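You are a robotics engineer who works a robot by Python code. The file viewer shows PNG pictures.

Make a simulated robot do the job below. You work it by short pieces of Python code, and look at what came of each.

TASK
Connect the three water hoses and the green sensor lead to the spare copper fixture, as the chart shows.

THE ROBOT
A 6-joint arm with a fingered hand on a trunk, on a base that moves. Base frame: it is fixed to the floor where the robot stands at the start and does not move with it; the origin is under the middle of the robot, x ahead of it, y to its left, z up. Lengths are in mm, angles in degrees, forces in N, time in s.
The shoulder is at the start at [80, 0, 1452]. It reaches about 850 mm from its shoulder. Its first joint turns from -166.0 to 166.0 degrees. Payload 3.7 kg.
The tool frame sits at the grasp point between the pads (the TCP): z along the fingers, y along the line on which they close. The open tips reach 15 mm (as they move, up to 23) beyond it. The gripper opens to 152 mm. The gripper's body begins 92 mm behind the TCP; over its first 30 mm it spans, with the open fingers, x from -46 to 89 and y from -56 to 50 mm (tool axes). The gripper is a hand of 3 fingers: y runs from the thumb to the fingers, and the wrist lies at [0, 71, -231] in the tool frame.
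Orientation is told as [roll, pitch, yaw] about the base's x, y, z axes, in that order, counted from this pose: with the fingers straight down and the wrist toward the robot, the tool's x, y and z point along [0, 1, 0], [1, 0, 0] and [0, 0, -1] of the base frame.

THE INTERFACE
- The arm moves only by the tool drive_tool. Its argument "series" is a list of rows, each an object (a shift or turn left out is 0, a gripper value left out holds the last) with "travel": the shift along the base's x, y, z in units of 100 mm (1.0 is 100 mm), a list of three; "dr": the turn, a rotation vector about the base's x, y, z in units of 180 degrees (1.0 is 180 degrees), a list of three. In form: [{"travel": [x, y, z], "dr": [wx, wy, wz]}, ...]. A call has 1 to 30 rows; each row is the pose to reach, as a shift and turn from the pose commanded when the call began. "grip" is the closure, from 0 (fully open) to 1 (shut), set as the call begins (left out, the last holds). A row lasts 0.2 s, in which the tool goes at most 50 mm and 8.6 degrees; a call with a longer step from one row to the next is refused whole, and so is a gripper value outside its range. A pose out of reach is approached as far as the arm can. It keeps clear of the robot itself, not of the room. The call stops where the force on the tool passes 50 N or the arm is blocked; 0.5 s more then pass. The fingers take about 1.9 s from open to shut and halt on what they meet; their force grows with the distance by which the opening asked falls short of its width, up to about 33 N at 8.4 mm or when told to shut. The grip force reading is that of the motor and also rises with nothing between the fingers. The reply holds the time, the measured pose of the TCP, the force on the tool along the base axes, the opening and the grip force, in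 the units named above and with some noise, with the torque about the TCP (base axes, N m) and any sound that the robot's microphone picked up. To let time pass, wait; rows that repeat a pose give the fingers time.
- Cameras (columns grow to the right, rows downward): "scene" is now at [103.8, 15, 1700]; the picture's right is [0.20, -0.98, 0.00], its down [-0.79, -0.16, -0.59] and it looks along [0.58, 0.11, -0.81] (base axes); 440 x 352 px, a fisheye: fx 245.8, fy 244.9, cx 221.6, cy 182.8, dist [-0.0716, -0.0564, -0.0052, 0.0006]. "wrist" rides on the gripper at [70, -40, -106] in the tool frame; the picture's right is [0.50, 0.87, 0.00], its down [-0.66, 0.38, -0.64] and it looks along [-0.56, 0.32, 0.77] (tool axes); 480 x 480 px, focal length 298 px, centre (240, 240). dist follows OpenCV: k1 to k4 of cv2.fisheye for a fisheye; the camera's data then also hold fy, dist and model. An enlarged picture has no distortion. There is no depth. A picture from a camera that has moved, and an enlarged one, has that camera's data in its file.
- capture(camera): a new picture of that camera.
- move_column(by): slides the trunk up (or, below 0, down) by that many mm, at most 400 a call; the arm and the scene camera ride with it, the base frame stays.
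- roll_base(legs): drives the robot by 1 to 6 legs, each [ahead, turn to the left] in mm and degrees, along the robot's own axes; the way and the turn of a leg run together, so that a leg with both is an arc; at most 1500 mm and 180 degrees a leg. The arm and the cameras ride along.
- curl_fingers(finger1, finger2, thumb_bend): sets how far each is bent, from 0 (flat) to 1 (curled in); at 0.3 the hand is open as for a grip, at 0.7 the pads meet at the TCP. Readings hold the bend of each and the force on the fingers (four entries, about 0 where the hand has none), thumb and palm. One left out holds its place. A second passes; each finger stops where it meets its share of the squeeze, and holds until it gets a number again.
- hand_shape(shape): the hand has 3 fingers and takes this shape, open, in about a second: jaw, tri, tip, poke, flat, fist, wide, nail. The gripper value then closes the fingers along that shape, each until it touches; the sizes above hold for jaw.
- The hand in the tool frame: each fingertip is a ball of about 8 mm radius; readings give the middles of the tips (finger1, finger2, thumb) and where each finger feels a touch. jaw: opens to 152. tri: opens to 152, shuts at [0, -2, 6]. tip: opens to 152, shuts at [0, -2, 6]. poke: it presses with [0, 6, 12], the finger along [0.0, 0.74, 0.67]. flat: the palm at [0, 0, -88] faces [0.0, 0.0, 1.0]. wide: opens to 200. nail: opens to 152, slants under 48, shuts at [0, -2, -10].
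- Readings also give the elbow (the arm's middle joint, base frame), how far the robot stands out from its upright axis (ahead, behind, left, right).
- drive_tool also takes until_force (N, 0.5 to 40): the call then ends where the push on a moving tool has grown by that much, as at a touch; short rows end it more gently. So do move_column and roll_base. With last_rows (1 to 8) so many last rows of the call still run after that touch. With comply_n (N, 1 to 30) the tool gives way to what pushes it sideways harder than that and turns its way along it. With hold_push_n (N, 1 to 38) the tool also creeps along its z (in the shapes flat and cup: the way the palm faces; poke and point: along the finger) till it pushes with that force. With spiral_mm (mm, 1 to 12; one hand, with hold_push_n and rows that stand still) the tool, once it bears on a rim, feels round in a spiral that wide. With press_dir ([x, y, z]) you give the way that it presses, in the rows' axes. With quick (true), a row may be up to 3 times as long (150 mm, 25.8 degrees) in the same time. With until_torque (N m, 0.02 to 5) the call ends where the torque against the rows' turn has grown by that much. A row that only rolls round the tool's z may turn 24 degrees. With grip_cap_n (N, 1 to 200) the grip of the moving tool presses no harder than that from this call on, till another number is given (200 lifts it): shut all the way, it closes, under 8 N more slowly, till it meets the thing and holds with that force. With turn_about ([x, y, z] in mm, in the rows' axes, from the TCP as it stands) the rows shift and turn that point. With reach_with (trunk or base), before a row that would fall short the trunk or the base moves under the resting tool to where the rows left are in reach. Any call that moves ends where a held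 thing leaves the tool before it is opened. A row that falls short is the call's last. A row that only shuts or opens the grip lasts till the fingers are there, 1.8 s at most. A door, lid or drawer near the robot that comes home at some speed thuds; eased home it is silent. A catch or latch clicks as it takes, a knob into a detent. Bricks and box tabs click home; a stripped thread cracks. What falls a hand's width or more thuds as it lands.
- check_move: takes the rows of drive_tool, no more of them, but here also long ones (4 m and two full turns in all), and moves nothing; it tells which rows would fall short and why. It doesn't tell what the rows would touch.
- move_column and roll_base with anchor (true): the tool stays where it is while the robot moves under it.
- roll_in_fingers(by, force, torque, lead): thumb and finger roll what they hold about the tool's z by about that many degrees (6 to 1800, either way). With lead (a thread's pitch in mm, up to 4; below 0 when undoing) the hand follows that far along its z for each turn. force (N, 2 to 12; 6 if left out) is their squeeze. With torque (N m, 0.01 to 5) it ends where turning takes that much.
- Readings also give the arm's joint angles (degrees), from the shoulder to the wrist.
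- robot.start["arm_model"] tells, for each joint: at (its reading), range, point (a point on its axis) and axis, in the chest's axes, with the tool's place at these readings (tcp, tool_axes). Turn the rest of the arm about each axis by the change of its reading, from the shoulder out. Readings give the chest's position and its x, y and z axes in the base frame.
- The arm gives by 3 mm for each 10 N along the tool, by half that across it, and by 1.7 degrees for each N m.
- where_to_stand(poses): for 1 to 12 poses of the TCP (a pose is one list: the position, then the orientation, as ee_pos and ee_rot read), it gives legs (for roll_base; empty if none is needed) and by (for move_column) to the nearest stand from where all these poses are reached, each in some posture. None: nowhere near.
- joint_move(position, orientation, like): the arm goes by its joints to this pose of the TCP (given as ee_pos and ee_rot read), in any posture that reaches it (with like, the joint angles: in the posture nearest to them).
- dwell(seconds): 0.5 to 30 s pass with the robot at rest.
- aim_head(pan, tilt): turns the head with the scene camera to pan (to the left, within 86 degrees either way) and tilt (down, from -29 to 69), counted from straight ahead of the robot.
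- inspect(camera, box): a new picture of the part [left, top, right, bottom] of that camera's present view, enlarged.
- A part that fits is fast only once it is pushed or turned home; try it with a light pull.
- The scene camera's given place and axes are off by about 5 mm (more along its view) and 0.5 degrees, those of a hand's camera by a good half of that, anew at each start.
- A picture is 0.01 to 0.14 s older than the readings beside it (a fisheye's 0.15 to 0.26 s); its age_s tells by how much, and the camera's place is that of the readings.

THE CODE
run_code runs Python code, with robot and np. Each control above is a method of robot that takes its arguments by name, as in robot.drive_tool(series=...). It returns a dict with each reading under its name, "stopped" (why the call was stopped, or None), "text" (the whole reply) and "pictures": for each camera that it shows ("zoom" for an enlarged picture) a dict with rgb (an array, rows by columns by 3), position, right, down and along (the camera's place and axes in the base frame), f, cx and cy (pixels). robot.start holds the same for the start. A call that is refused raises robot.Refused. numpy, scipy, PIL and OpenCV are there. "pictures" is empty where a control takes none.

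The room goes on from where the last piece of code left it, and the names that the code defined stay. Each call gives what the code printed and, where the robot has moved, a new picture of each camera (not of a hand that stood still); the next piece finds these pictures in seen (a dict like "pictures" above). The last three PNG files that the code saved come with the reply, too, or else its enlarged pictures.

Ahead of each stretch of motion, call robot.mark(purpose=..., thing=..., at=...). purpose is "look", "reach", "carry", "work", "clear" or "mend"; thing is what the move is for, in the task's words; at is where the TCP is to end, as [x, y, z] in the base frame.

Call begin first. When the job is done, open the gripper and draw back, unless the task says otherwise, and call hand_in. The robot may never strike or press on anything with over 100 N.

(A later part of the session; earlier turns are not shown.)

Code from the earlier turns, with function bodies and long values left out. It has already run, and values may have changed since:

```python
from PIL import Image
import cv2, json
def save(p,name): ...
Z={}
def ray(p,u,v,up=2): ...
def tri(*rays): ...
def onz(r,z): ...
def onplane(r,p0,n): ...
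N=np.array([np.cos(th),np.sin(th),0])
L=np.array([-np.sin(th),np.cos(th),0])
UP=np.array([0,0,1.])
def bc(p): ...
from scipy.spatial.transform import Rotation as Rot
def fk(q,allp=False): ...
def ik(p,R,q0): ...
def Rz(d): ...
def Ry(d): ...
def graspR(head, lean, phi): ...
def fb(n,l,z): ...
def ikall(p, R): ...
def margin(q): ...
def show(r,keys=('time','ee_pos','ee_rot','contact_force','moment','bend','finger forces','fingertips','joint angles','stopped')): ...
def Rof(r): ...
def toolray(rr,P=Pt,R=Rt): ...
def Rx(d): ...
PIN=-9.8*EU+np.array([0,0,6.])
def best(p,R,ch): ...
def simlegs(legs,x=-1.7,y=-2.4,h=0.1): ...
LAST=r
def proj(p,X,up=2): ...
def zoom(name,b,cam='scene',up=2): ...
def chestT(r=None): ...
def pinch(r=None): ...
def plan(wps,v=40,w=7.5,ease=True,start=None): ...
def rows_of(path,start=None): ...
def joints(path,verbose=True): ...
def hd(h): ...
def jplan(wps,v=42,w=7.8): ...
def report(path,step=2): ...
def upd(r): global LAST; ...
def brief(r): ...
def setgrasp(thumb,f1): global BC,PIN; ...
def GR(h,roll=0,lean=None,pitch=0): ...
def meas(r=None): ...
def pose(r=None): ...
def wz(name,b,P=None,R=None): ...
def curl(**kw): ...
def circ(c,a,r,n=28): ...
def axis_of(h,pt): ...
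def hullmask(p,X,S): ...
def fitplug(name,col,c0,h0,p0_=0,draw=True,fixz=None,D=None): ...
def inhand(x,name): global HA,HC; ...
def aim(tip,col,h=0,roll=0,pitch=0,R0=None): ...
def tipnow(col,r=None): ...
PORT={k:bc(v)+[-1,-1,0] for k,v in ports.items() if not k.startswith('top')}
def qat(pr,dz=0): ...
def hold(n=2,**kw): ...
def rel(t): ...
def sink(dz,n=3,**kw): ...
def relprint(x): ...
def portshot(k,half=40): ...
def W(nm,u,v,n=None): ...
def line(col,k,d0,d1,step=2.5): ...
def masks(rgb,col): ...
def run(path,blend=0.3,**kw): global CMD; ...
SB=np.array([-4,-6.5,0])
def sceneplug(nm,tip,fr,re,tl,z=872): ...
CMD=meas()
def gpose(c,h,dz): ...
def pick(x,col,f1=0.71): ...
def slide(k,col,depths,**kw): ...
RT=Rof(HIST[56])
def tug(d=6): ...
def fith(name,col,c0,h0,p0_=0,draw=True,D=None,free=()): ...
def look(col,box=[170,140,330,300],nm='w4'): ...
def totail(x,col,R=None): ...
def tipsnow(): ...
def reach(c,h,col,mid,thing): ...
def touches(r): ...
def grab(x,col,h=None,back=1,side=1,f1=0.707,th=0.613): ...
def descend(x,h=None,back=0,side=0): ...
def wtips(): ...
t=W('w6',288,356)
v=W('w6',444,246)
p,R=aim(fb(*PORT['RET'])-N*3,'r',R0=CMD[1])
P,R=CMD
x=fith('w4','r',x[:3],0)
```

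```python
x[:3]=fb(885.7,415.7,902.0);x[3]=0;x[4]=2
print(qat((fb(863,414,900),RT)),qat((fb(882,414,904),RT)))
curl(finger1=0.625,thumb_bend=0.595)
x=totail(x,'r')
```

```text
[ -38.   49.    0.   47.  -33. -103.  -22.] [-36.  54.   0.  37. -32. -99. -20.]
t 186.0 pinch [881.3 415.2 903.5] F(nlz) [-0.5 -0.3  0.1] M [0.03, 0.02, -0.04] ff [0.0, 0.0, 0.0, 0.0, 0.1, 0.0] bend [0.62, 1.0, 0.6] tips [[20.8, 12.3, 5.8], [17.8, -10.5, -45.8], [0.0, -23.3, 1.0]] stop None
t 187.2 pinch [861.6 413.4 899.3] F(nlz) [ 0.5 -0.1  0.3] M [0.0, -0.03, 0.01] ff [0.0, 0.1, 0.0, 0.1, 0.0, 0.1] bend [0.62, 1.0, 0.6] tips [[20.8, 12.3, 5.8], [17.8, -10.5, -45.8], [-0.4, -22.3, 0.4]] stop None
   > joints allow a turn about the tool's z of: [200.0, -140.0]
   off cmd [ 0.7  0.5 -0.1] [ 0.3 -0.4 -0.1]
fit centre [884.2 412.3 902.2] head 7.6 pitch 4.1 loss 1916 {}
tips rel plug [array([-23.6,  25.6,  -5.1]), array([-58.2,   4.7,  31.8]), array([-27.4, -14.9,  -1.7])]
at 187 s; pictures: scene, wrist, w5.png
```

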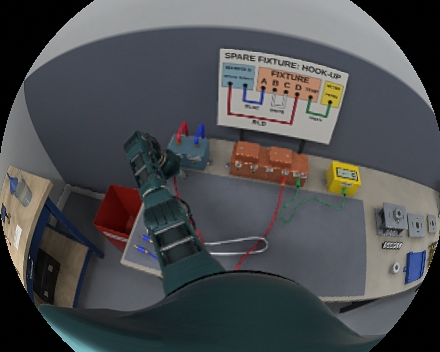

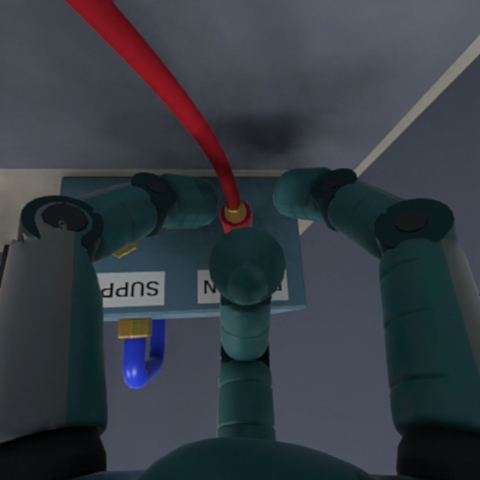

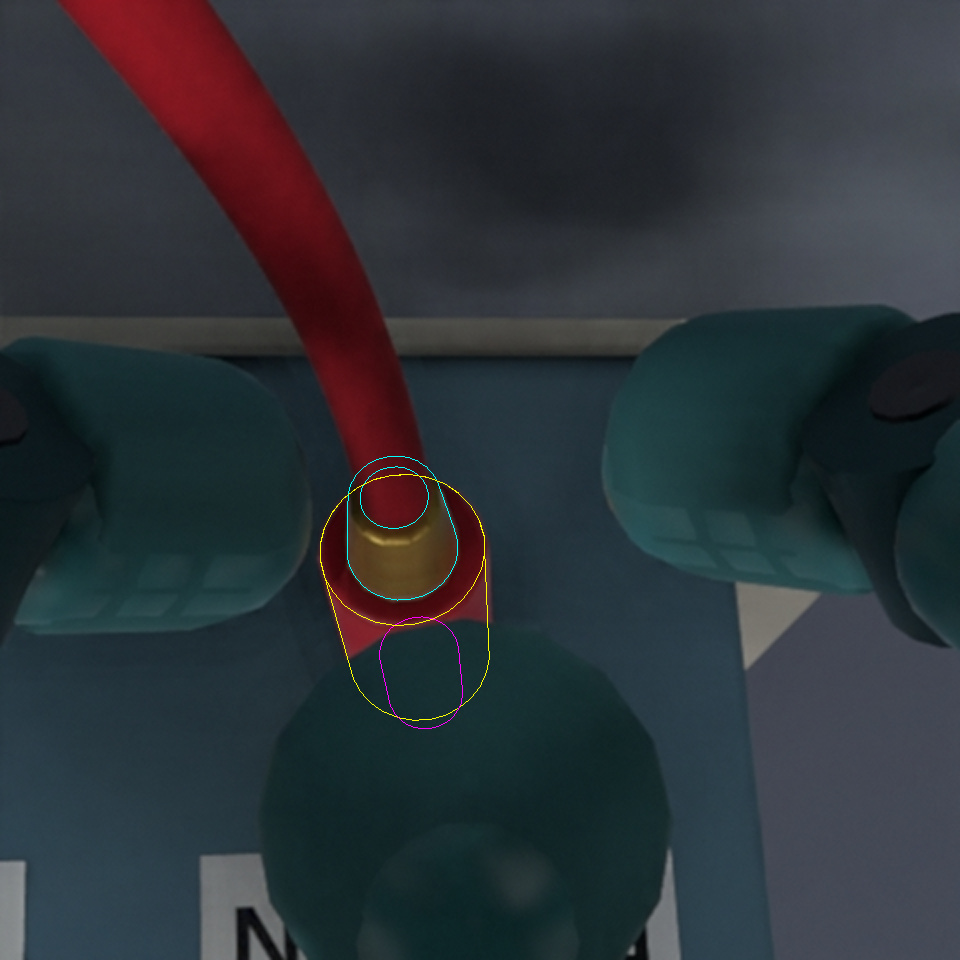

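```python
def press(k,extra=0):
    r=curl(finger1=0.725,thumb_bend=0.68);m=tipsnow()
    P,R=CMD;dl=PORT[k][1]+0.8-m[1];dz=PORT[k][2]+2.3-m[2];dn=872.5-m[0]+9.5+extra
    print('dn dl dz',dn,dl,dz)
    if LAST['finger forces'][0]>4:
        fs=np.array([.17,.34,.5,.65,.78,.9,1])
        r=run([(P+N*dn*f+UP*dz*min(1,f*1.2)+L*dl*min(1,2*f),R) for f in fs],until_force=22);tipsnow()
    return r
r=press('RET')
```

```text
t 188.4 pinch [860.4 412.4 900.1] F(nlz) [-1.4 -1.2  0.2] M [-0.04, 0.01, -0.02] ff [7.9, 0.1, 0.0, 0.1, 11.1, 0.0] bend [0.67, 1.0, 0.69] tips [[11.0, 6.1, 7.2], [17.8, -10.5, -45.8], [0.6, -8.7, 1.9]] stop None
   > touch: [[8.5, 1.6, 8.7], -, [5.0, -4.4, 10.2]]
f1 [863.3 424.2 899.3] th [863.2 405.9 903.8] mid [863.2 415.  901.5]
dn dl dz 18.78775178533465 1.877565536191355 3.4764361056129474
t 190.1 pinch [873.4 415.6 901.8] F(nlz) [-14.6  -3.    0. ] M [-0.06, 0.19, -0.06] ff [6.6, 0.1, 0.1, 0.0, 15.3, 0.0] bend [0.68, 1.0, 0.68] tips [[11.0, 6.1, 7.2], [17.8, -10.5, -45.8], [-0.3, -8.6, 2.2]] stop None
   > touch: [[8.0, 1.1, 8.1], -, [-0.7, -6.0, 9.9]]
   > joints allow a turn about the tool's z of: [200.0, -140.0]
   > heard: snap
   off cmd [-6.3  0.6 -1.2] [-0.3  0.6 -0.3]
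f1 [876.3 427.3 900.8] th [877.  408.8 905.6] mid [876.7 418.  903.2]
at 190 s; pictures: scene, wrist
```

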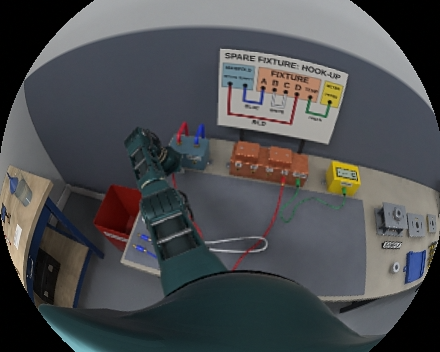

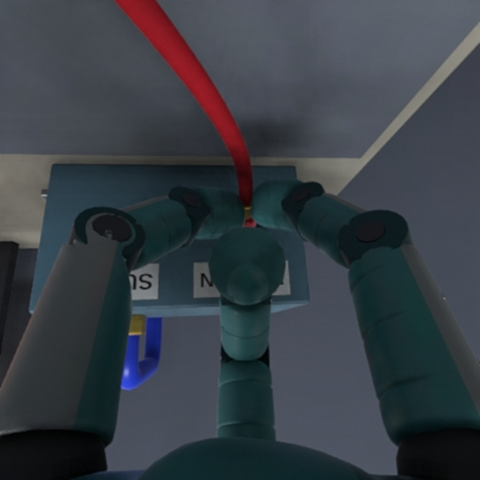

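```python
r=tug(5);tipsnow()
if bc(np.array(r.get('mean force',r['contact_force'])))[0]>2.5:
    robot.mark(purpose='clear',thing='red hose plug in RETURN',at=list(CMD[0]))
    curl(finger1=0.615,thumb_bend=0.6)
    wz('w5',[160,110,340,290],*meas());x=fith('w5','r',fb(893,416,902),0)
    zoom('s1',[125,190,285,300])
```

```text
t 191.2 pinch [871.7 414.7 902.8] F(nlz) [ 2.1 -1.9 -0.7] M [-0.03, -0.02, -0.02] ff [6.9, 0.1, 0.1, 0.1, 12.3, 0.1] bend [0.68, 1.0, 0.68] tips [[9.7, 5.8, 7.3], [17.8, -10.5, -45.8], [-0.3, -8.6, 2.2]] stop None
   > touch: [[8.5, 1.2, 8.2], -, [3.4, -6.1, 9.3]]
   > joints allow a turn about the tool's z of: [200.0, -140.0]
   off cmd [ 3.1 -1.   1.1] [ 0.2 -0.4 -0.4]
f1 [875.5 425.6 902.4] th [875.2 407.8 906.7] mid [875.4 416.7 904.5]
at 191 s; pictures: scene, wrist
```

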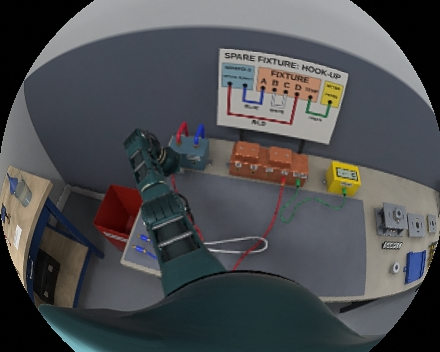

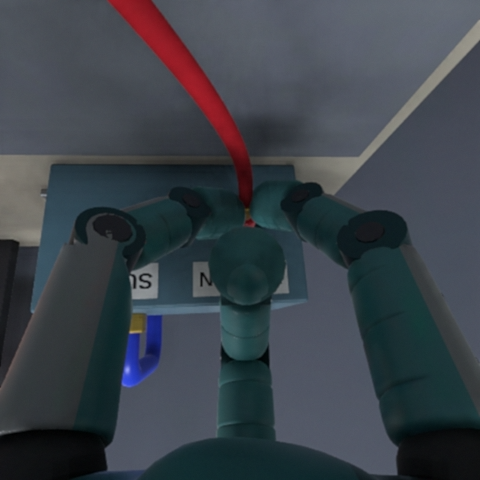

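```python
P,R=CMD
r=run([(P-N*d,R) for d in (2,3.5,3.5)]);tipsnow()
if bc(np.array(r.get('mean force',r['contact_force'])))[0]>3.5:
    robot.mark(purpose='clear',thing='red hose plug in RETURN',at=list(CMD[0]))
    curl(finger1=0.615,thumb_bend=0.6)
    wz('w5',[160,110,340,290],*meas());x=fith('w5','r',fb(893,416,902),0)
    zoom('s1',[125,190,285,300])
```

```text
t 192.1 pinch [870.  414.5 902.1] F(nlz) [ 6.9 -1.8 -0.8] M [-0.05, -0.04, -0.02] ff [6.8, 0.0, 0.1, 0.0, 11.1, 0.0] bend [0.68, 1.0, 0.68] tips [[9.7, 5.8, 7.3], [17.8, -10.5, -45.8], [-0.3, -8.6, 2.2]] stop None
   > touch: [[7.0, 0.0, 8.4], -, [3.4, -5.9, 8.9]]
   > joints allow a turn about the tool's z of: [200.0, -140.0]
   off cmd [ 4.9 -1.2  0.4] [ 0.3 -0.5 -0.4]
f1 [873.8 425.4 901.7] th [873.6 407.6 906. ] mid [873.7 416.5 903.8]
t 193.1 pinch [865.4 416.2 903.1] F(nlz) [ 1.9 -0.2 -0. ] M [0.05, -0.01, 0.03] ff [0.0, 0.0, 0.0, 0.1, 0.0, 0.1] bend [0.61, 1.0, 0.61] tips [[22.0, 13.1, 6.1], [17.8, -10.5, -45.8], [-0.2, -22.3, 1.1]] stop None
fit centre [895.5 415.3 902.3] head 0.2 pitch 1.3 loss 2510 {}
at 193 s; pictures: scene, wrist, w5.png, s1.png
```

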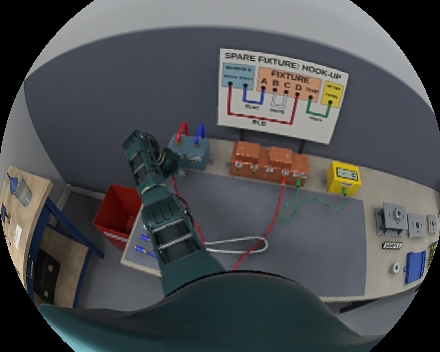

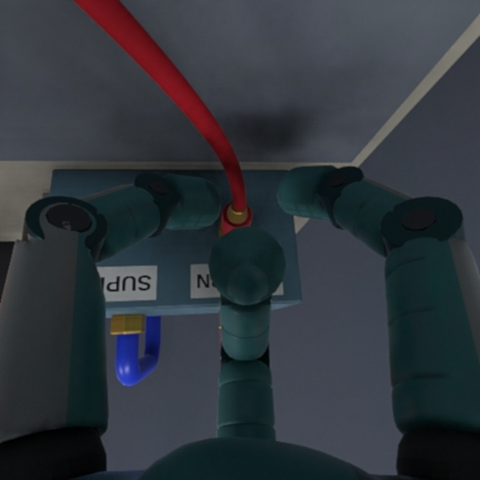

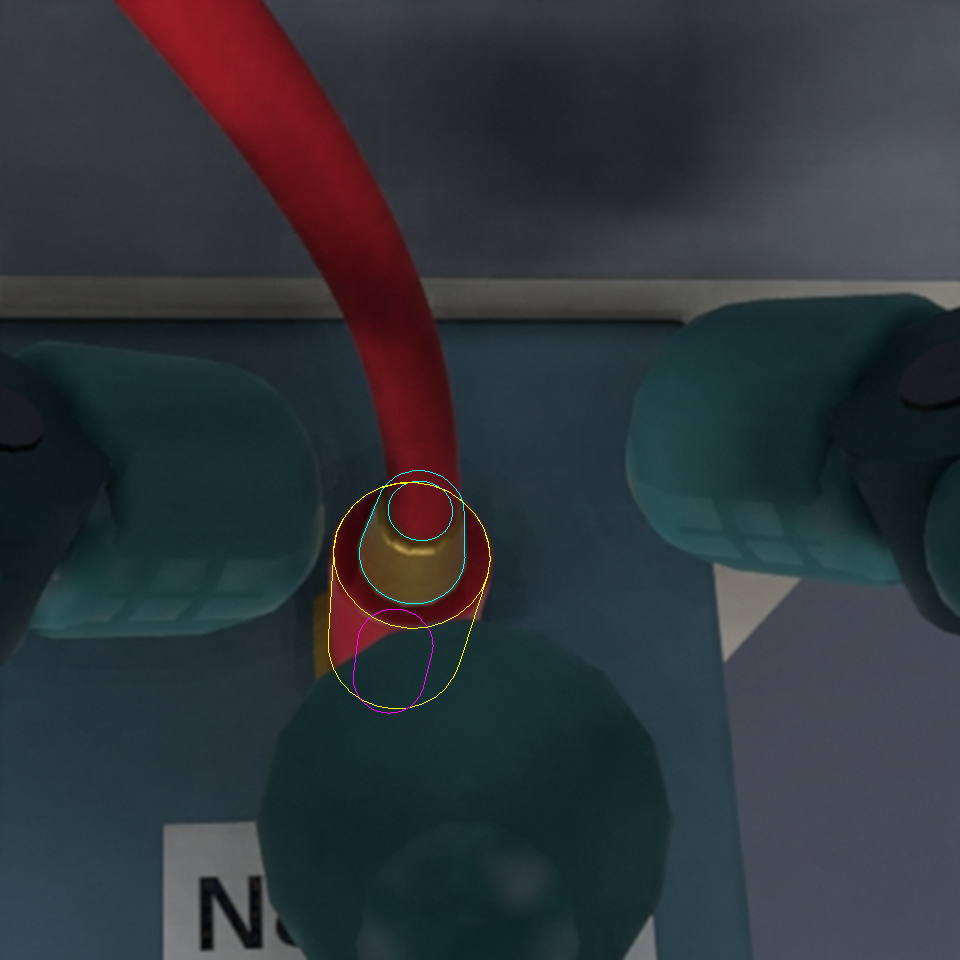

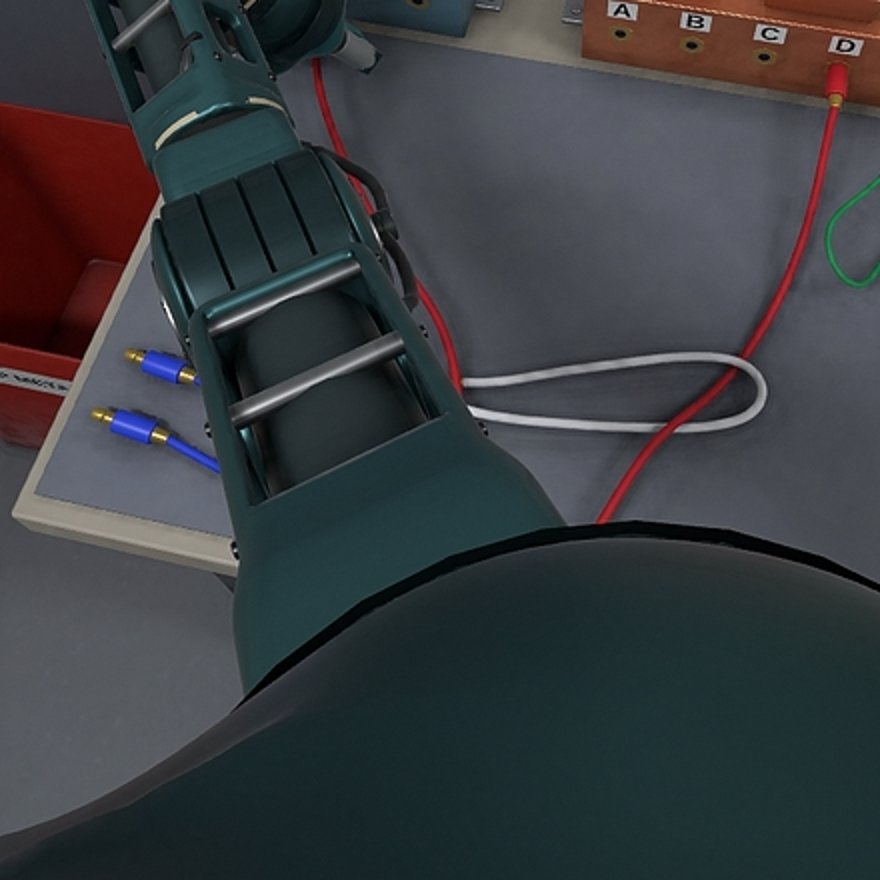

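```python
def sp(nm,u,v,z=867): return bc(onz(ray(nm,u,v),z))+SB
for nm,pts in dict(w_far=[(765,400),(745,362),(700,356),(600,368),(520,381),(462,383)],w_near=[(745,424),(670,430),(560,422),(470,412)],red_near=[(318,70),(335,140),(425,295),(450,345),(460,385)],red_far=[(825,160),(790,280),(745,355),(660,440),(602,520)],blue=[(162,367),(132,425),(218,467)],edge=[(12,515),(236,572),(36,494),(232,542)]).items():
    print(nm,[sp('s1',*q)[:2].round() for q in pts])
print(LAST['robot x, y, heading'],bc(np.array([232.8,169.3,0])),LAST['stands out'])
zoom('s2',[180,225,240,280])
```

```text
w_far [array([654.,  47.]), array([677.,  63.]), array([675.,  92.]), array([653., 156.]), array([634., 205.]), array([624., 242.])]
w_near [array([635.,  58.]), array([621., 105.]), array([612., 174.]), array([607., 232.])]
red_near [array([850., 416.]), array([790., 383.]), array([680., 282.]), array([648., 256.]), array([623., 243.])]
red_far [array([847.,  21.]), array([743.,  38.]), array([682.,  63.]), array([614., 110.]), array([558., 137.])]
blue [array([594., 438.]), array([554., 442.]), array([540., 378.])]
edge [array([487., 490.]), array([483., 344.]), array([501., 482.]), array([499., 353.])]
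[232.8, 169.3, 11.1] [259.5 124.5   0. ] [633.0, 268.0, 394.0, 304.0]
at 193 s; pictures: s2.png
```

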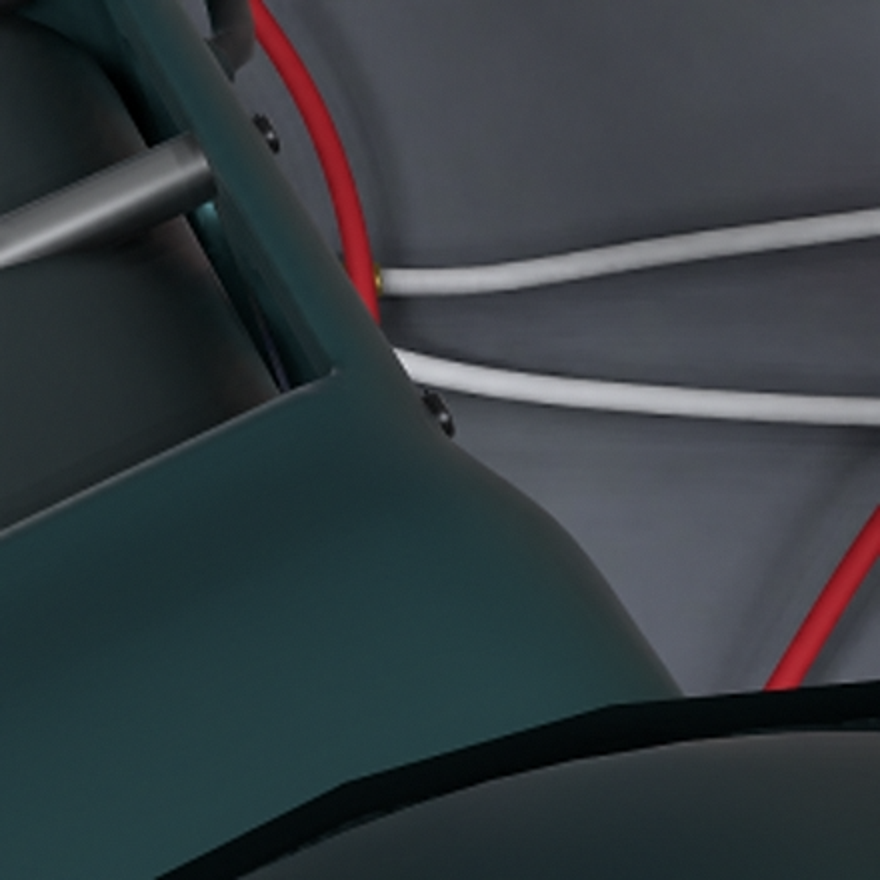

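```python
print(robot.start['arm_model'])
for dz in (0,40,80,120):
    print('dz',dz)
    for nm,c,h in (('w',fb(610,265,872),90),('w',fb(600,265,872),105),('b1',fb(592,422,872),80),('b2',fb(548,429,872),85)):
        q=[qat(gpose(c,h,d),dz) for d in (0,45)];print('  ',nm,q,[None if a is None else round(margin(a)) for a in q])
    for k in ('SUP','A','B','C'):
        pt=fb(*PORT[k]);q=[qat((pt-N*d,R),dz) for d,R in ((24,GR(8,0,pitch=-10)),(24,GR(-5,0,pitch=-3)),(24,RT))];print('  ',k,q)
```

```text
{'at': [-64.97, 36.77, 0.0, 64.84, 39.94, -114.87, 78.04], 'range': [[-164.0, 164.0], [-66.0, 124.0], [0.0, 0.0], [2.0, 147.0], [-164.0, 164.0], [-115.0, 55.0], [-172.0, 172.0]], 'point': [[80.0, -0.2, 98.3], [80.0, -0.2, 0.1], [105.9, 55.3, -82.0], [178.3, 210.4, -252.3], [216.0, 291.1, -269.8], [289.8, 449.0, -234.0], [244.8, 449.0, -287.6]], 'axis': [[0.0, 0.0002, -1.0], [0.9061, -0.4231, -0.0001], [0.0, 0.0, 0.0], [0.9061, -0.4231, -0.0001], [0.4144, 0.8875, 0.2014], [0.7494, -0.2072, -0.6289], [-0.6428, 0.0001, -0.766]], 'slides': [False, False, False, False, False, False, False], 'tcp': [219.1, 449.1, -464.5], 'tool_axes': [[0.0001, 1.0, 0.0001], [1.0, -0.0001, 0.0], [0.0, 0.0001, -1.0]]}
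dz 0
   w [array([  -6.,   -3.,    0.,  124.,   11.,  -95., -134.]), array([  -6.,    1.,    0.,  131.,   12., -105., -132.])] [20, 10]
   w [array([  -6.,   -0.,    0.,  121.,   18.,  -98., -147.]), array([  -6.,    4.,    0.,  128.,   19., -108., -144.])] [17, 7]
   b1 [array([-41.,   2.,   0., 118.,  -9., -93., -96.]), array([ -41.,    6.,    0.,  125.,  -10., -103.,  -98.])] [22, 12]
   b2 [array([-47.,  -1.,   0., 122., -10., -94., -96.]), array([ -47.,    3.,    0.,  129.,  -10., -104.,  -98.])] [21, 11]
   SUP [array([ -26.,   45.,    0.,   58.,  -25., -104.,  -45.]), array([ -29.,   42.,    0.,   62.,  -28., -106.,  -29.]), array([ -31.,   43.,    0.,   59.,  -34., -105.,  -31.])]
   A [array([  -8.,   35.,    0.,   77.,  -25., -105.,  -64.]), array([ -11.,   31.,    0.,   83.,  -28., -106.,  -49.]), array([ -13.,   30.,    0.,   82.,  -34., -104.,  -52.])]
   B [array([  -2.,   34.,    0.,   79.,  -24., -103.,  -70.]), array([  -4.,   30.,    0.,   85.,  -27., -104.,  -55.]), array([  -7.,   29.,    0.,   85.,  -33., -102.,  -58.])]
   C [array([   5.,   34.,    0.,   78.,  -22., -101.,  -76.]), array([   3.,   29.,    0.,   85.,  -25., -102.,  -61.]), array([  1.,  28.,   0.,  86., -31., -99., -63.])]
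dz 40
   w [array([  -6.,   -6.,    0.,  118.,   11.,  -86., -136.]), array([  -6.,   -3.,    0.,  125.,   11.,  -96., -134.])] [29, 19]
   w [array([  -6.,   -3.,    0.,  114.,   18.,  -89., -150.]), array([  -6.,    0.,    0.,  122.,   18.,  -99., -147.])] [22, 16]
   b1 [array([-41.,  -0.,   0., 112.,  -9., -85., -95.]), array([-41.,   2.,   0., 119.,  -9., -95., -96.])] [30, 20]
   b2 [array([-47.,  -4.,   0., 115., -10., -85., -94.]), array([-47.,  -1.,   0., 123., -10., -95., -96.])] [30, 20]
   SUP [array([-26.,  45.,   0.,  49., -25., -96., -41.]), array([-29.,  41.,   0.,  54., -27., -98., -25.]), array([-31.,  43.,   0.,  50., -33., -97., -26.])]
   A [array([ -8.,  34.,   0.,  71., -24., -98., -61.]), array([ -11.,   29.,    0.,   76.,  -27., -100.,  -45.]), array([-13.,  29.,   0.,  76., -33., -98., -47.])]
   B [array([ -2.,  33.,   0.,  73., -23., -96., -67.]), array([ -4.,  28.,   0.,  79., -26., -98., -52.]), array([ -7.,  27.,   0.,  79., -32., -95., -53.])]
   C [array([  5.,  33.,   0.,  72., -22., -94., -73.]), array([  3.,  28.,   0.,  79., -25., -95., -58.]), array([  1.,  27.,   0.,  80., -31., -92., -60.])]
dz 80
   w [array([  -6.,   -7.,    0.,  110.,   12.,  -77., -138.]), array([  -6.,   -5.,    0.,  119.,   11.,  -87., -136.])] [34, 28]
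   w [array([  -6.,   -4.,    0.,  107.,   18.,  -81., -153.]), array([  -6.,   -2.,    0.,  115.,   18.,  -90., -150.])] [19, 22]
   b1 [array([-41.,  -1.,   0., 104., -10., -76., -93.]), array([-41.,   0.,   0., 112.,  -9., -86., -95.])] [39, 29]
   b2 [array([-47.,  -5.,   0., 108., -10., -77., -93.]), array([-47.,  -3.,   0., 116., -10., -86., -94.])] [38, 29]
   SUP [array([-26.,  47.,   0.,  36., -25., -86., -36.]), array([-29.,  43.,   0.,  42., -27., -89., -20.]), array([-31.,  45.,   0.,  37., -33., -88., -20.])]
   A [array([ -8.,  33.,   0.,  63., -24., -91., -58.]), array([-11.,  29.,   0.,  69., -27., -92., -41.]), array([-13.,  29.,   0.,  68., -33., -91., -43.])]
   B [array([ -2.,  32.,   0.,  65., -23., -89., -64.]), array([ -4.,  27.,   0.,  71., -26., -90., -48.]), array([ -7.,  27.,   0.,  71., -32., -88., -49.])]
   C [array([  5.,  32.,   0.,  64., -22., -86., -70.]), array([  3.,  27.,   0.,  71., -24., -87., -54.]), array([  1.,  26.,   0.,  72., -31., -85., -55.])]
dz 120
   w [array([  -6.,   -7.,    0.,  101.,   12.,  -69., -140.]), array([  -6.,   -7.,    0.,  111.,   12.,  -78., -138.])] [32, 34]
   w [array([  -6.,   -4.,    0.,   98.,   19.,  -73., -156.]), array([  -6.,   -4.,    0.,  108.,   18.,  -82., -152.])] [16, 20]
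   b1 [array([-41.,  -1.,   0.,  95., -10., -68., -92.]), array([-41.,  -1.,   0., 105., -10., -77., -93.])] [47, 38]
   b2 [array([-47.,  -5.,   0.,  99., -10., -68., -91.]), array([-47.,  -5.,   0., 109., -10., -78., -93.])] [47, 37]
   SUP [None, None, None]
   A [array([ -8.,  34.,   0.,  52., -24., -82., -54.]), array([-11.,  30.,   0.,  59., -27., -84., -37.]), array([-13.,  30.,   0.,  58., -33., -83., -37.])]
   B [array([ -2.,  33.,   0.,  54., -24., -80., -60.]), array([ -4.,  28.,   0.,  62., -26., -82., -44.]), array([ -7.,  27.,   0.,  62., -32., -81., -44.])]
   C [array([  5.,  33.,   0.,  54., -23., -77., -66.]), array([  3.,  28.,   0.,  62., -25., -79., -51.]), array([  1.,  26.,   0.,  63., -31., -77., -51.])]
at 193 s; pictures: none, as the robot has not moved
```

```python
P,R=CMD;p=P+R@PIN
path=plan([(p+UP*30-N*6,R),(fb(770,345,938),GR(35)),(fb(660,255,925),GR(78)),(fb(615,238,910),GR(90))],v=45,w=8)
joints(path);report(path,3)
robot.mark(purpose='reach',thing='white hose plug',at=list(path[-1][0]))
r=run(path)
wz('w3',[130,50,350,270]);zoom('s2',[170,220,240,280])
```

```text
rows 14 min margin 4.3 max step [ 4.  6.  0. 14.  6.  3. 11.] end [  -1.    0.    0.  130.   14. -104. -136.]
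[861.8 415.7 923.4] cam [740.6 404.2 974.9]
[811.4 381.8 937.3] cam [703.7 323.4 986.7]
[751.1 328.7 937.5] cam [675.8 230.5 983.8]
[693.8 277.5 930.8] cam [663.7 157.4 977.1]
[626.  241.5 914.1] cam [641.  118.6 960.3]
[615. 238. 910.] cam [635.8 116.  956.3]
t 196.4 pinch [616.4 238.4 911. ] F(nlz) [0.6 0.3 0.1] M [0.06, -0.03, 0.0] ff [0.1, 0.1, 0.1, 0.0, 0.1, 0.0] bend [0.61, 1.0, 0.61] tips [[22.0, 13.1, 6.1], [17.8, -10.5, -45.8], [-0.2, -22.3, 1.1]] stop None
   > joints allow a turn about the tool's z of: [10.0, -30.0]
   off cmd [1.4 0.3 1.1] [ 0.4 -0.  -0.2]
at 196 s; pictures: scene, wrist, w3.png, s2.png
```

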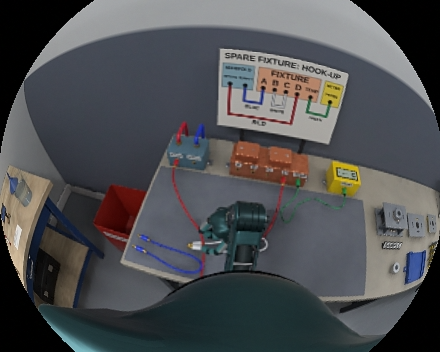

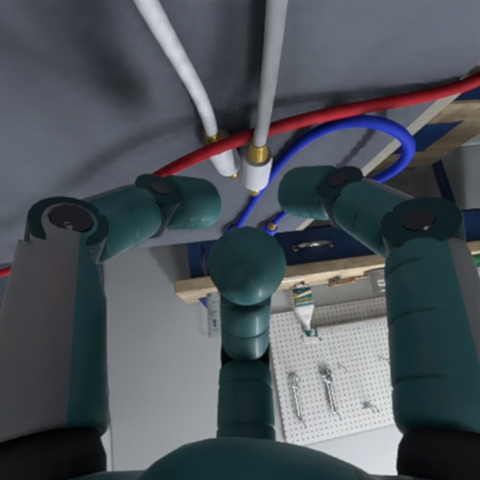

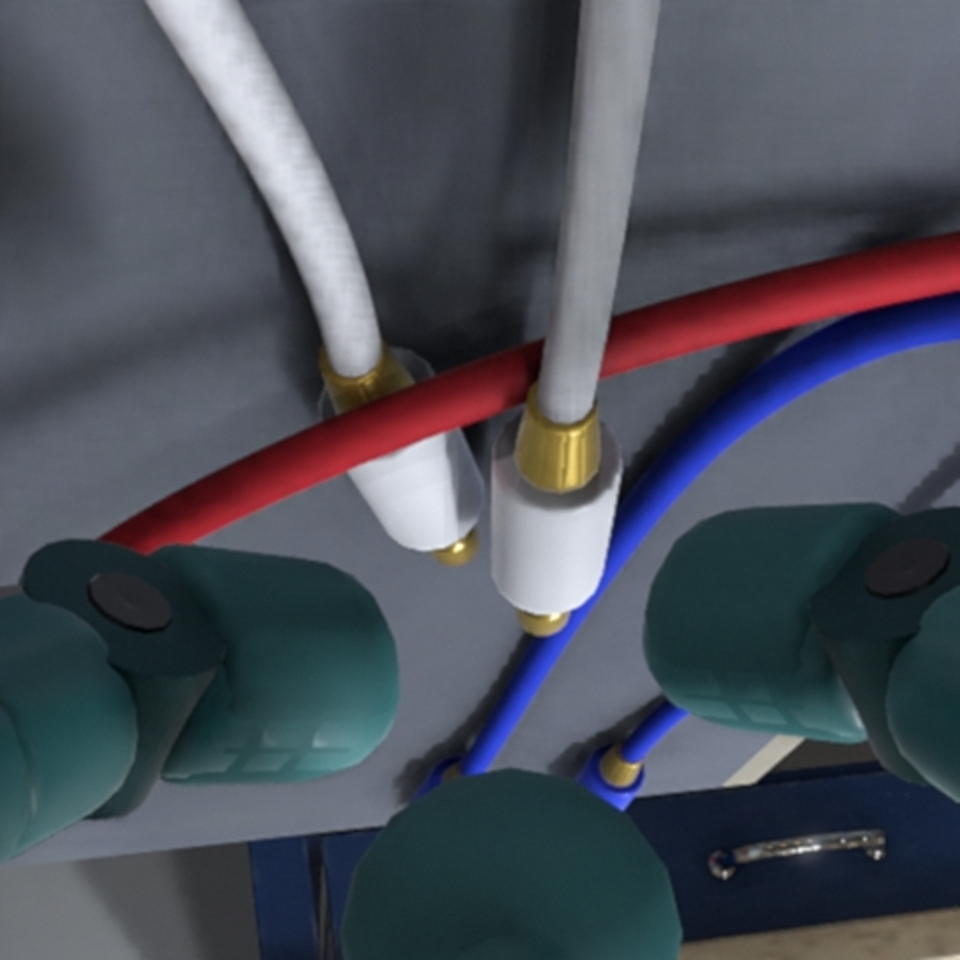

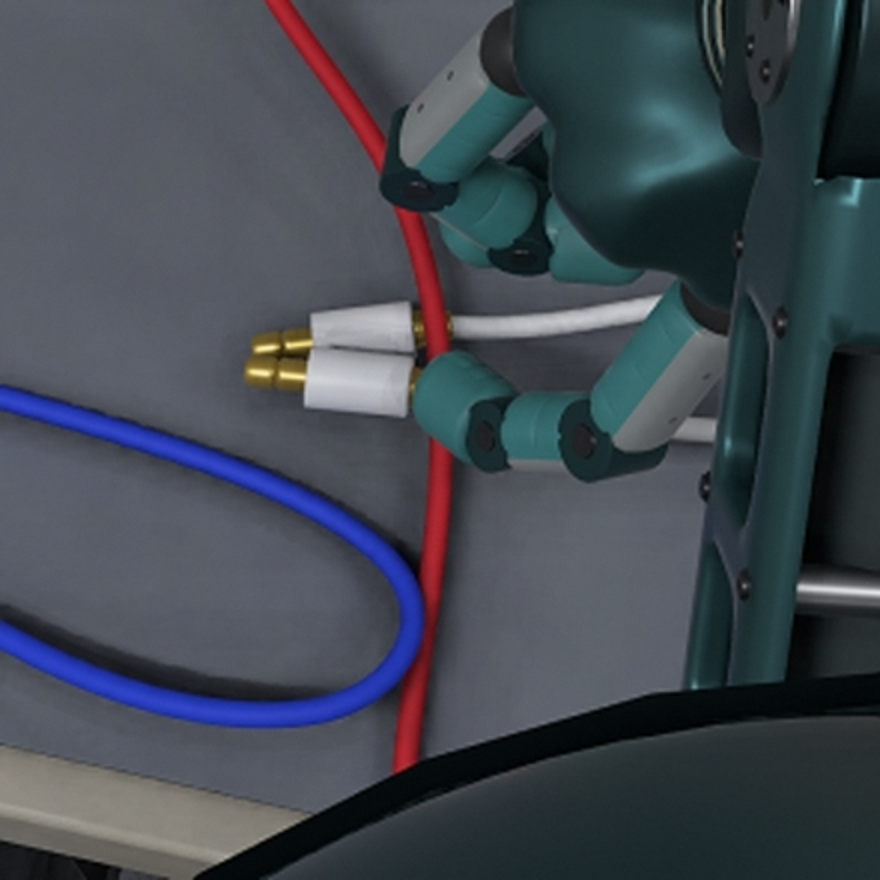

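```python
def tri2(sn,suv,wn,wuv):
    o1,d1=ray(sn,*suv);o2,d2=ray(wn,*wuv);o1=np.array(o1)+fb(*SB)
    d1=np.array(d1)/np.linalg.norm(d1);d2=np.array(d2)/np.linalg.norm(d2)
    t=np.linalg.lstsq(np.c_[d1,-d2],np.array(o2)-o1,rcond=None)[0]
    a=o1+d1*t[0];b=o2+d2*t[1];return bc(b).round(1),round(float(np.linalg.norm(a-b)),1)
print('w2 nose',tri2('s2',(260,372),'w3',(542,614)),'rear',tri2('s2',(408,385),'w3',(557,462)))
print('w1 nose',tri2('s2',(266,346),'w3',(456,543)),'tail',tri2('s2',(450,326),'w3',(353,358)))
print('red',tri2('s2',(434,327),'w3',(385,428)),tri2('s2',(441,450),'w3',(680,333)))
rgb=cv2.resize(Z['w3']['rgb'],(960,960),interpolation=cv2.INTER_CUBIC);hsv=cv2.cvtColor(rgb,cv2.COLOR_RGB2HSV)
for u,v in ((550,550),(505,470),(610,470),(470,300),(700,230),(450,620),(500,430),(590,200)): print((u,v),rgb[v,u],hsv[v,u])
```

```text
w2 nose (array([598.9, 284.2, 887. ]), 2.6) rear (array([603. , 246.8, 884.3]), 1.4)
w1 nose (array([609. , 286.8, 873.8]), 1.2) tail (array([624.8, 242. , 872.8]), 1.6)
red (array([622. , 245.2, 879.6]), 2.4) (array([590.3, 235.4, 876.6]), 0.6)
(550, 550) [197 201 211] [111  17 211]
(505, 470) [96 89 95] [154  19  96]
(610, 470) [75 70 77] [141  23  77]
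(470, 300) [39 42 46] [107  39  46]
(700, 230) [50 54 59] [107  39  59]
(450, 620) [105 112 123] [108  37 123]
(500, 430) [60 60 66] [120  23  66]
(590, 200) [148 148 155] [120  12 155]
at 196 s; pictures: none, as the robot has not moved
```

```python
cw=fb(601.6,259.7,885.2);hw=96
Rw=GR(hw,-6)
tw=cw-hd(hw)*1.0+hd(hw+90)*0.5
curl(finger1=0.63)
path=plan([(tw+UP*13,Rw)],v=12,w=4);joints(path)
robot.mark(purpose='reach',thing='white hose plug',at=list(tw-Rw@PIN))
r=run(path)
wz('w3',[160,100,340,280]);zoom('s2',[175,225,225,270])
```

```text
t 197.3 pinch [616.4 238.5 911.1] F(nlz) [-0.1 -0.   0.2] M [-0.02, -0.04, 0.0] ff [0.1, 0.1, 0.0, 0.1, 0.0, 0.0] bend [0.63, 1.0, 0.61] tips [[19.4, 11.6, 6.7], [17.8, -10.5, -45.8], [-0.2, -22.3, 1.1]] stop None
rows 4 min margin 12.3 max step [2. 2. 0. 1. 0. 3. 1.] end [  -6.   -5.    0.  132.   14.  -95. -140.]
t 198.6 pinch [601.6 259.1 899. ] F(nlz) [-0.4  0.8 -0.3] M [-0.02, 0.03, -0.01] ff [0.0, 0.0, 0.0, 0.0, 0.0, 0.0] bend [0.63, 1.0, 0.61] tips [[19.4, 11.6, 6.7], [17.8, -10.5, -45.8], [-0.2, -22.3, 1.1]] stop None
   > joints allow a turn about the tool's z of: [30.0, -30.0]
   off cmd [0.5 0.4 0.8] [-0.   0.2  0. ]
at 199 s; pictures: scene, wrist, w3.png, s2.png
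```

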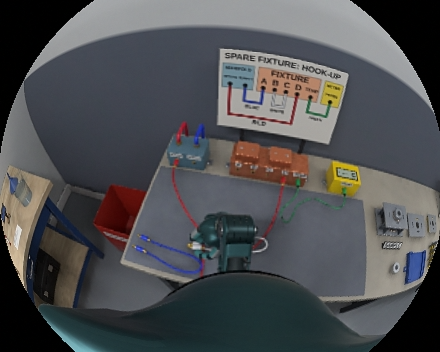

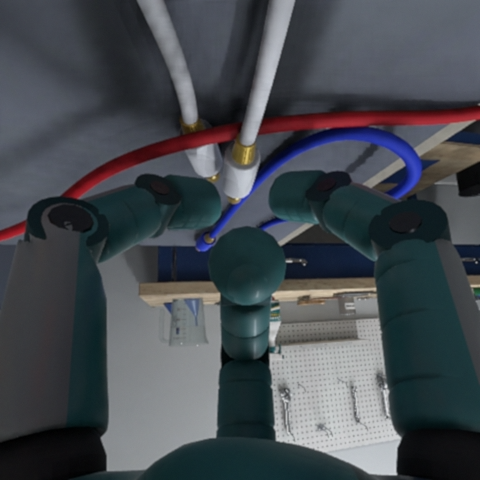

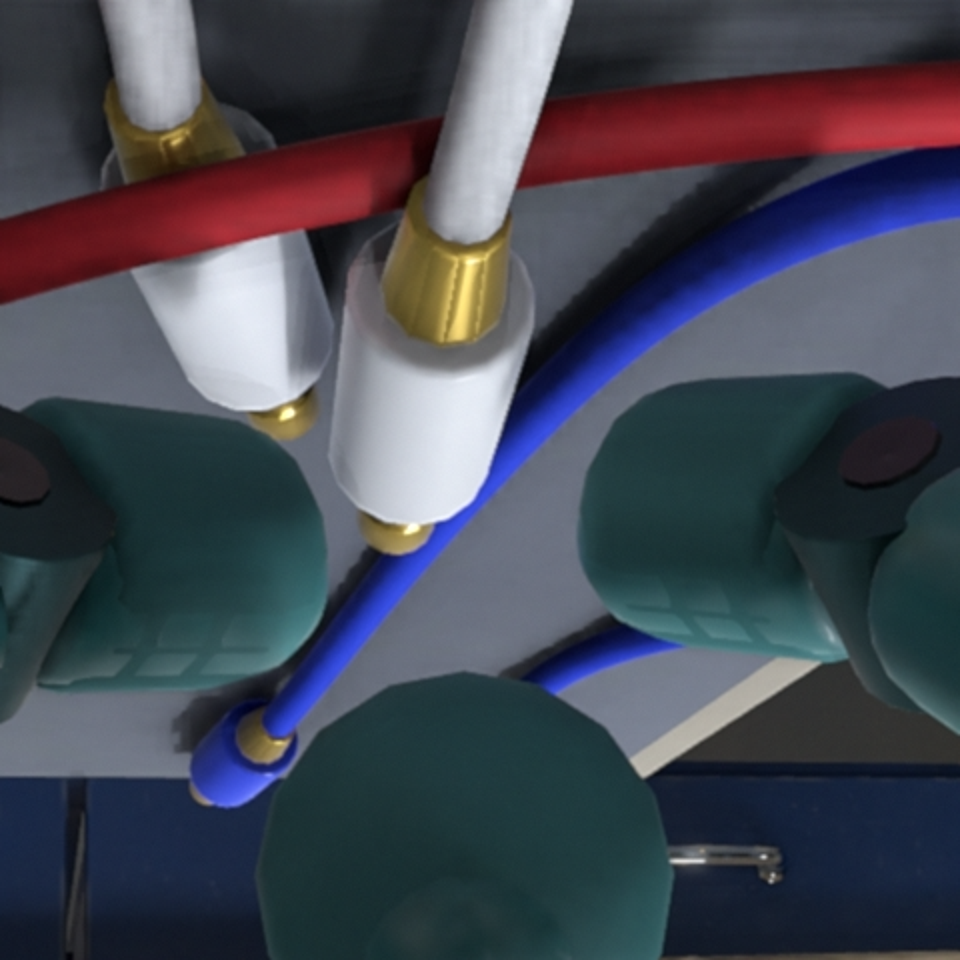

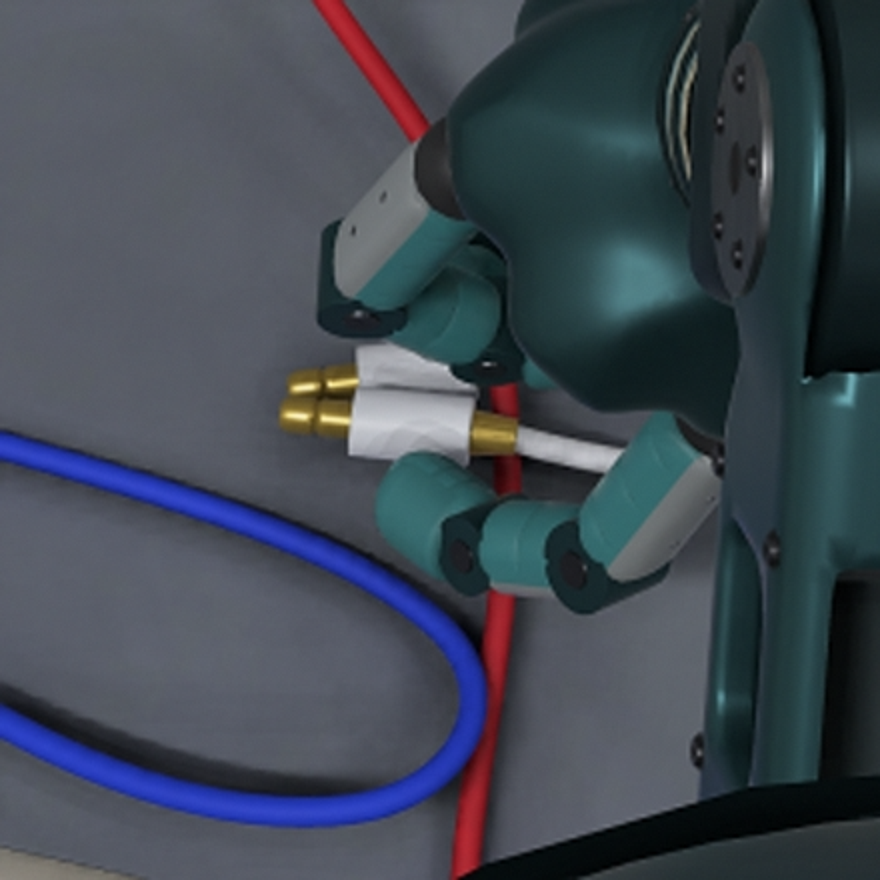

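```python
_m0=masks
def masks(rgb,col):
    b,g,f=_m0(rgb,col)
    if col=='w':
        hsv=cv2.cvtColor(cv2.GaussianBlur(rgb,(0,0),1.5),cv2.COLOR_RGB2HSV).astype(int);H,S,V=hsv[...,0],hsv[...,1],hsv[...,2]
        b=((S<31)&(V>50))|((S<50)&(V>150))|((S<70)&((H>135)|(H<8))&(V>45));b&=~g;f=f&~b
    return b,g,f
x=fith('w3','w',cw,hw,4);relprint(x)
rgb=cv2.resize(Z['w3']['rgb'],(960,960),interpolation=cv2.INTER_CUBIC);b,g,f=masks(rgb,'w')
Image.fromarray((np.dstack([b,g,f])*255).astype(np.uint8)).save('m.png')
print(tri2('s2',(296,414),'w3',(397,524)),tri2('s2',(471,430),'w3',(441,292)),tri2('s2',(516,438),'w3',(467,215)))
```

```text
fit centre [601.  260.5 883.1] head 96.2 pitch 4.0 loss 5892 {}
tips rel plug [array([-3.3, 20.2, 12.8]), array([-36.4,  -5.7,  48.9]), array([ -1.8, -19.2,  15.6])]
(array([598.4, 284.3, 886.4]), 1.8) (array([602.9, 246.2, 883. ]), 0.8) (array([603.4, 236.3, 882.7]), 1.0)
at 199 s; pictures: w3.png, m.png
```

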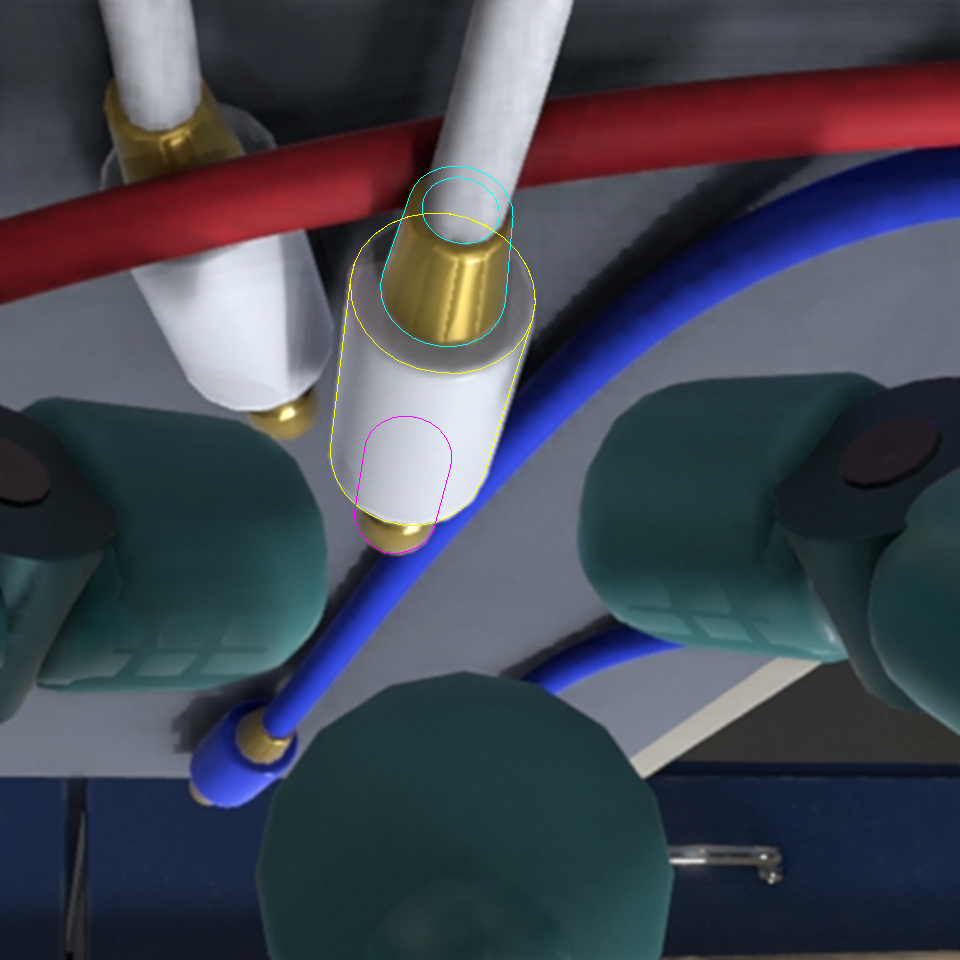

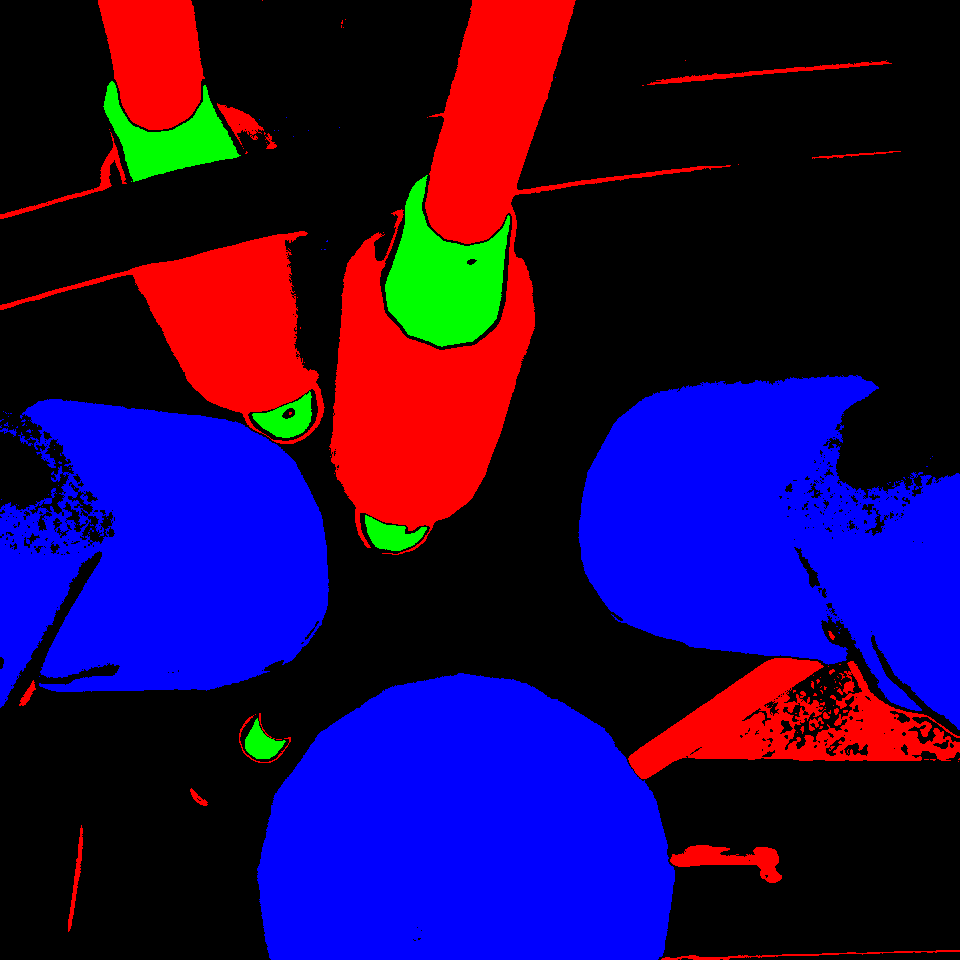

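```python
cw=x[:3].copy();cw[2]=883.5
Rw=GR(96,-10);tw=cw-hd(96)*0.5+hd(186)*0.3
r=run(plan([(tw+UP*7,Rw),(tw,Rw)],v=2.5,w=2,ease=False),until_force=1.5);wtips()
wz('w3',[160,100,340,280],*meas());x=fith('w3','w',cw,96,4);relprint(x)
```

```text
t 200.5 pinch [600.7 260.6 883.9] F(nlz) [ 0.6  0.3 -0.2] M [0.03, 0.01, -0.02] ff [0.1, 0.1, 0.1, 0.0, 0.0, 0.1] bend [0.63, 1.0, 0.61] tips [[19.4, 11.6, 6.7], [17.8, -10.5, -45.8], [0.2, -20.8, 0.6]] stop None
   > joints allow a turn about the tool's z of: [40.0, -20.0]
   off cmd [-0.1  0.7  0.4] [-0.1  0.2  0.3]
world z: f1 879.9 th 886.0 [None, None, None]
fit centre [600.1 263.  883.7] head 97.0 pitch 4.9 loss 6272 {}
tips rel plug [array([-5.5, 19.8, -4.1]), array([-38.2,  -3. ,  33.7]), array([ -4.2, -17.7,   2.1])]
at 201 s; pictures: scene, wrist, w3.png
```

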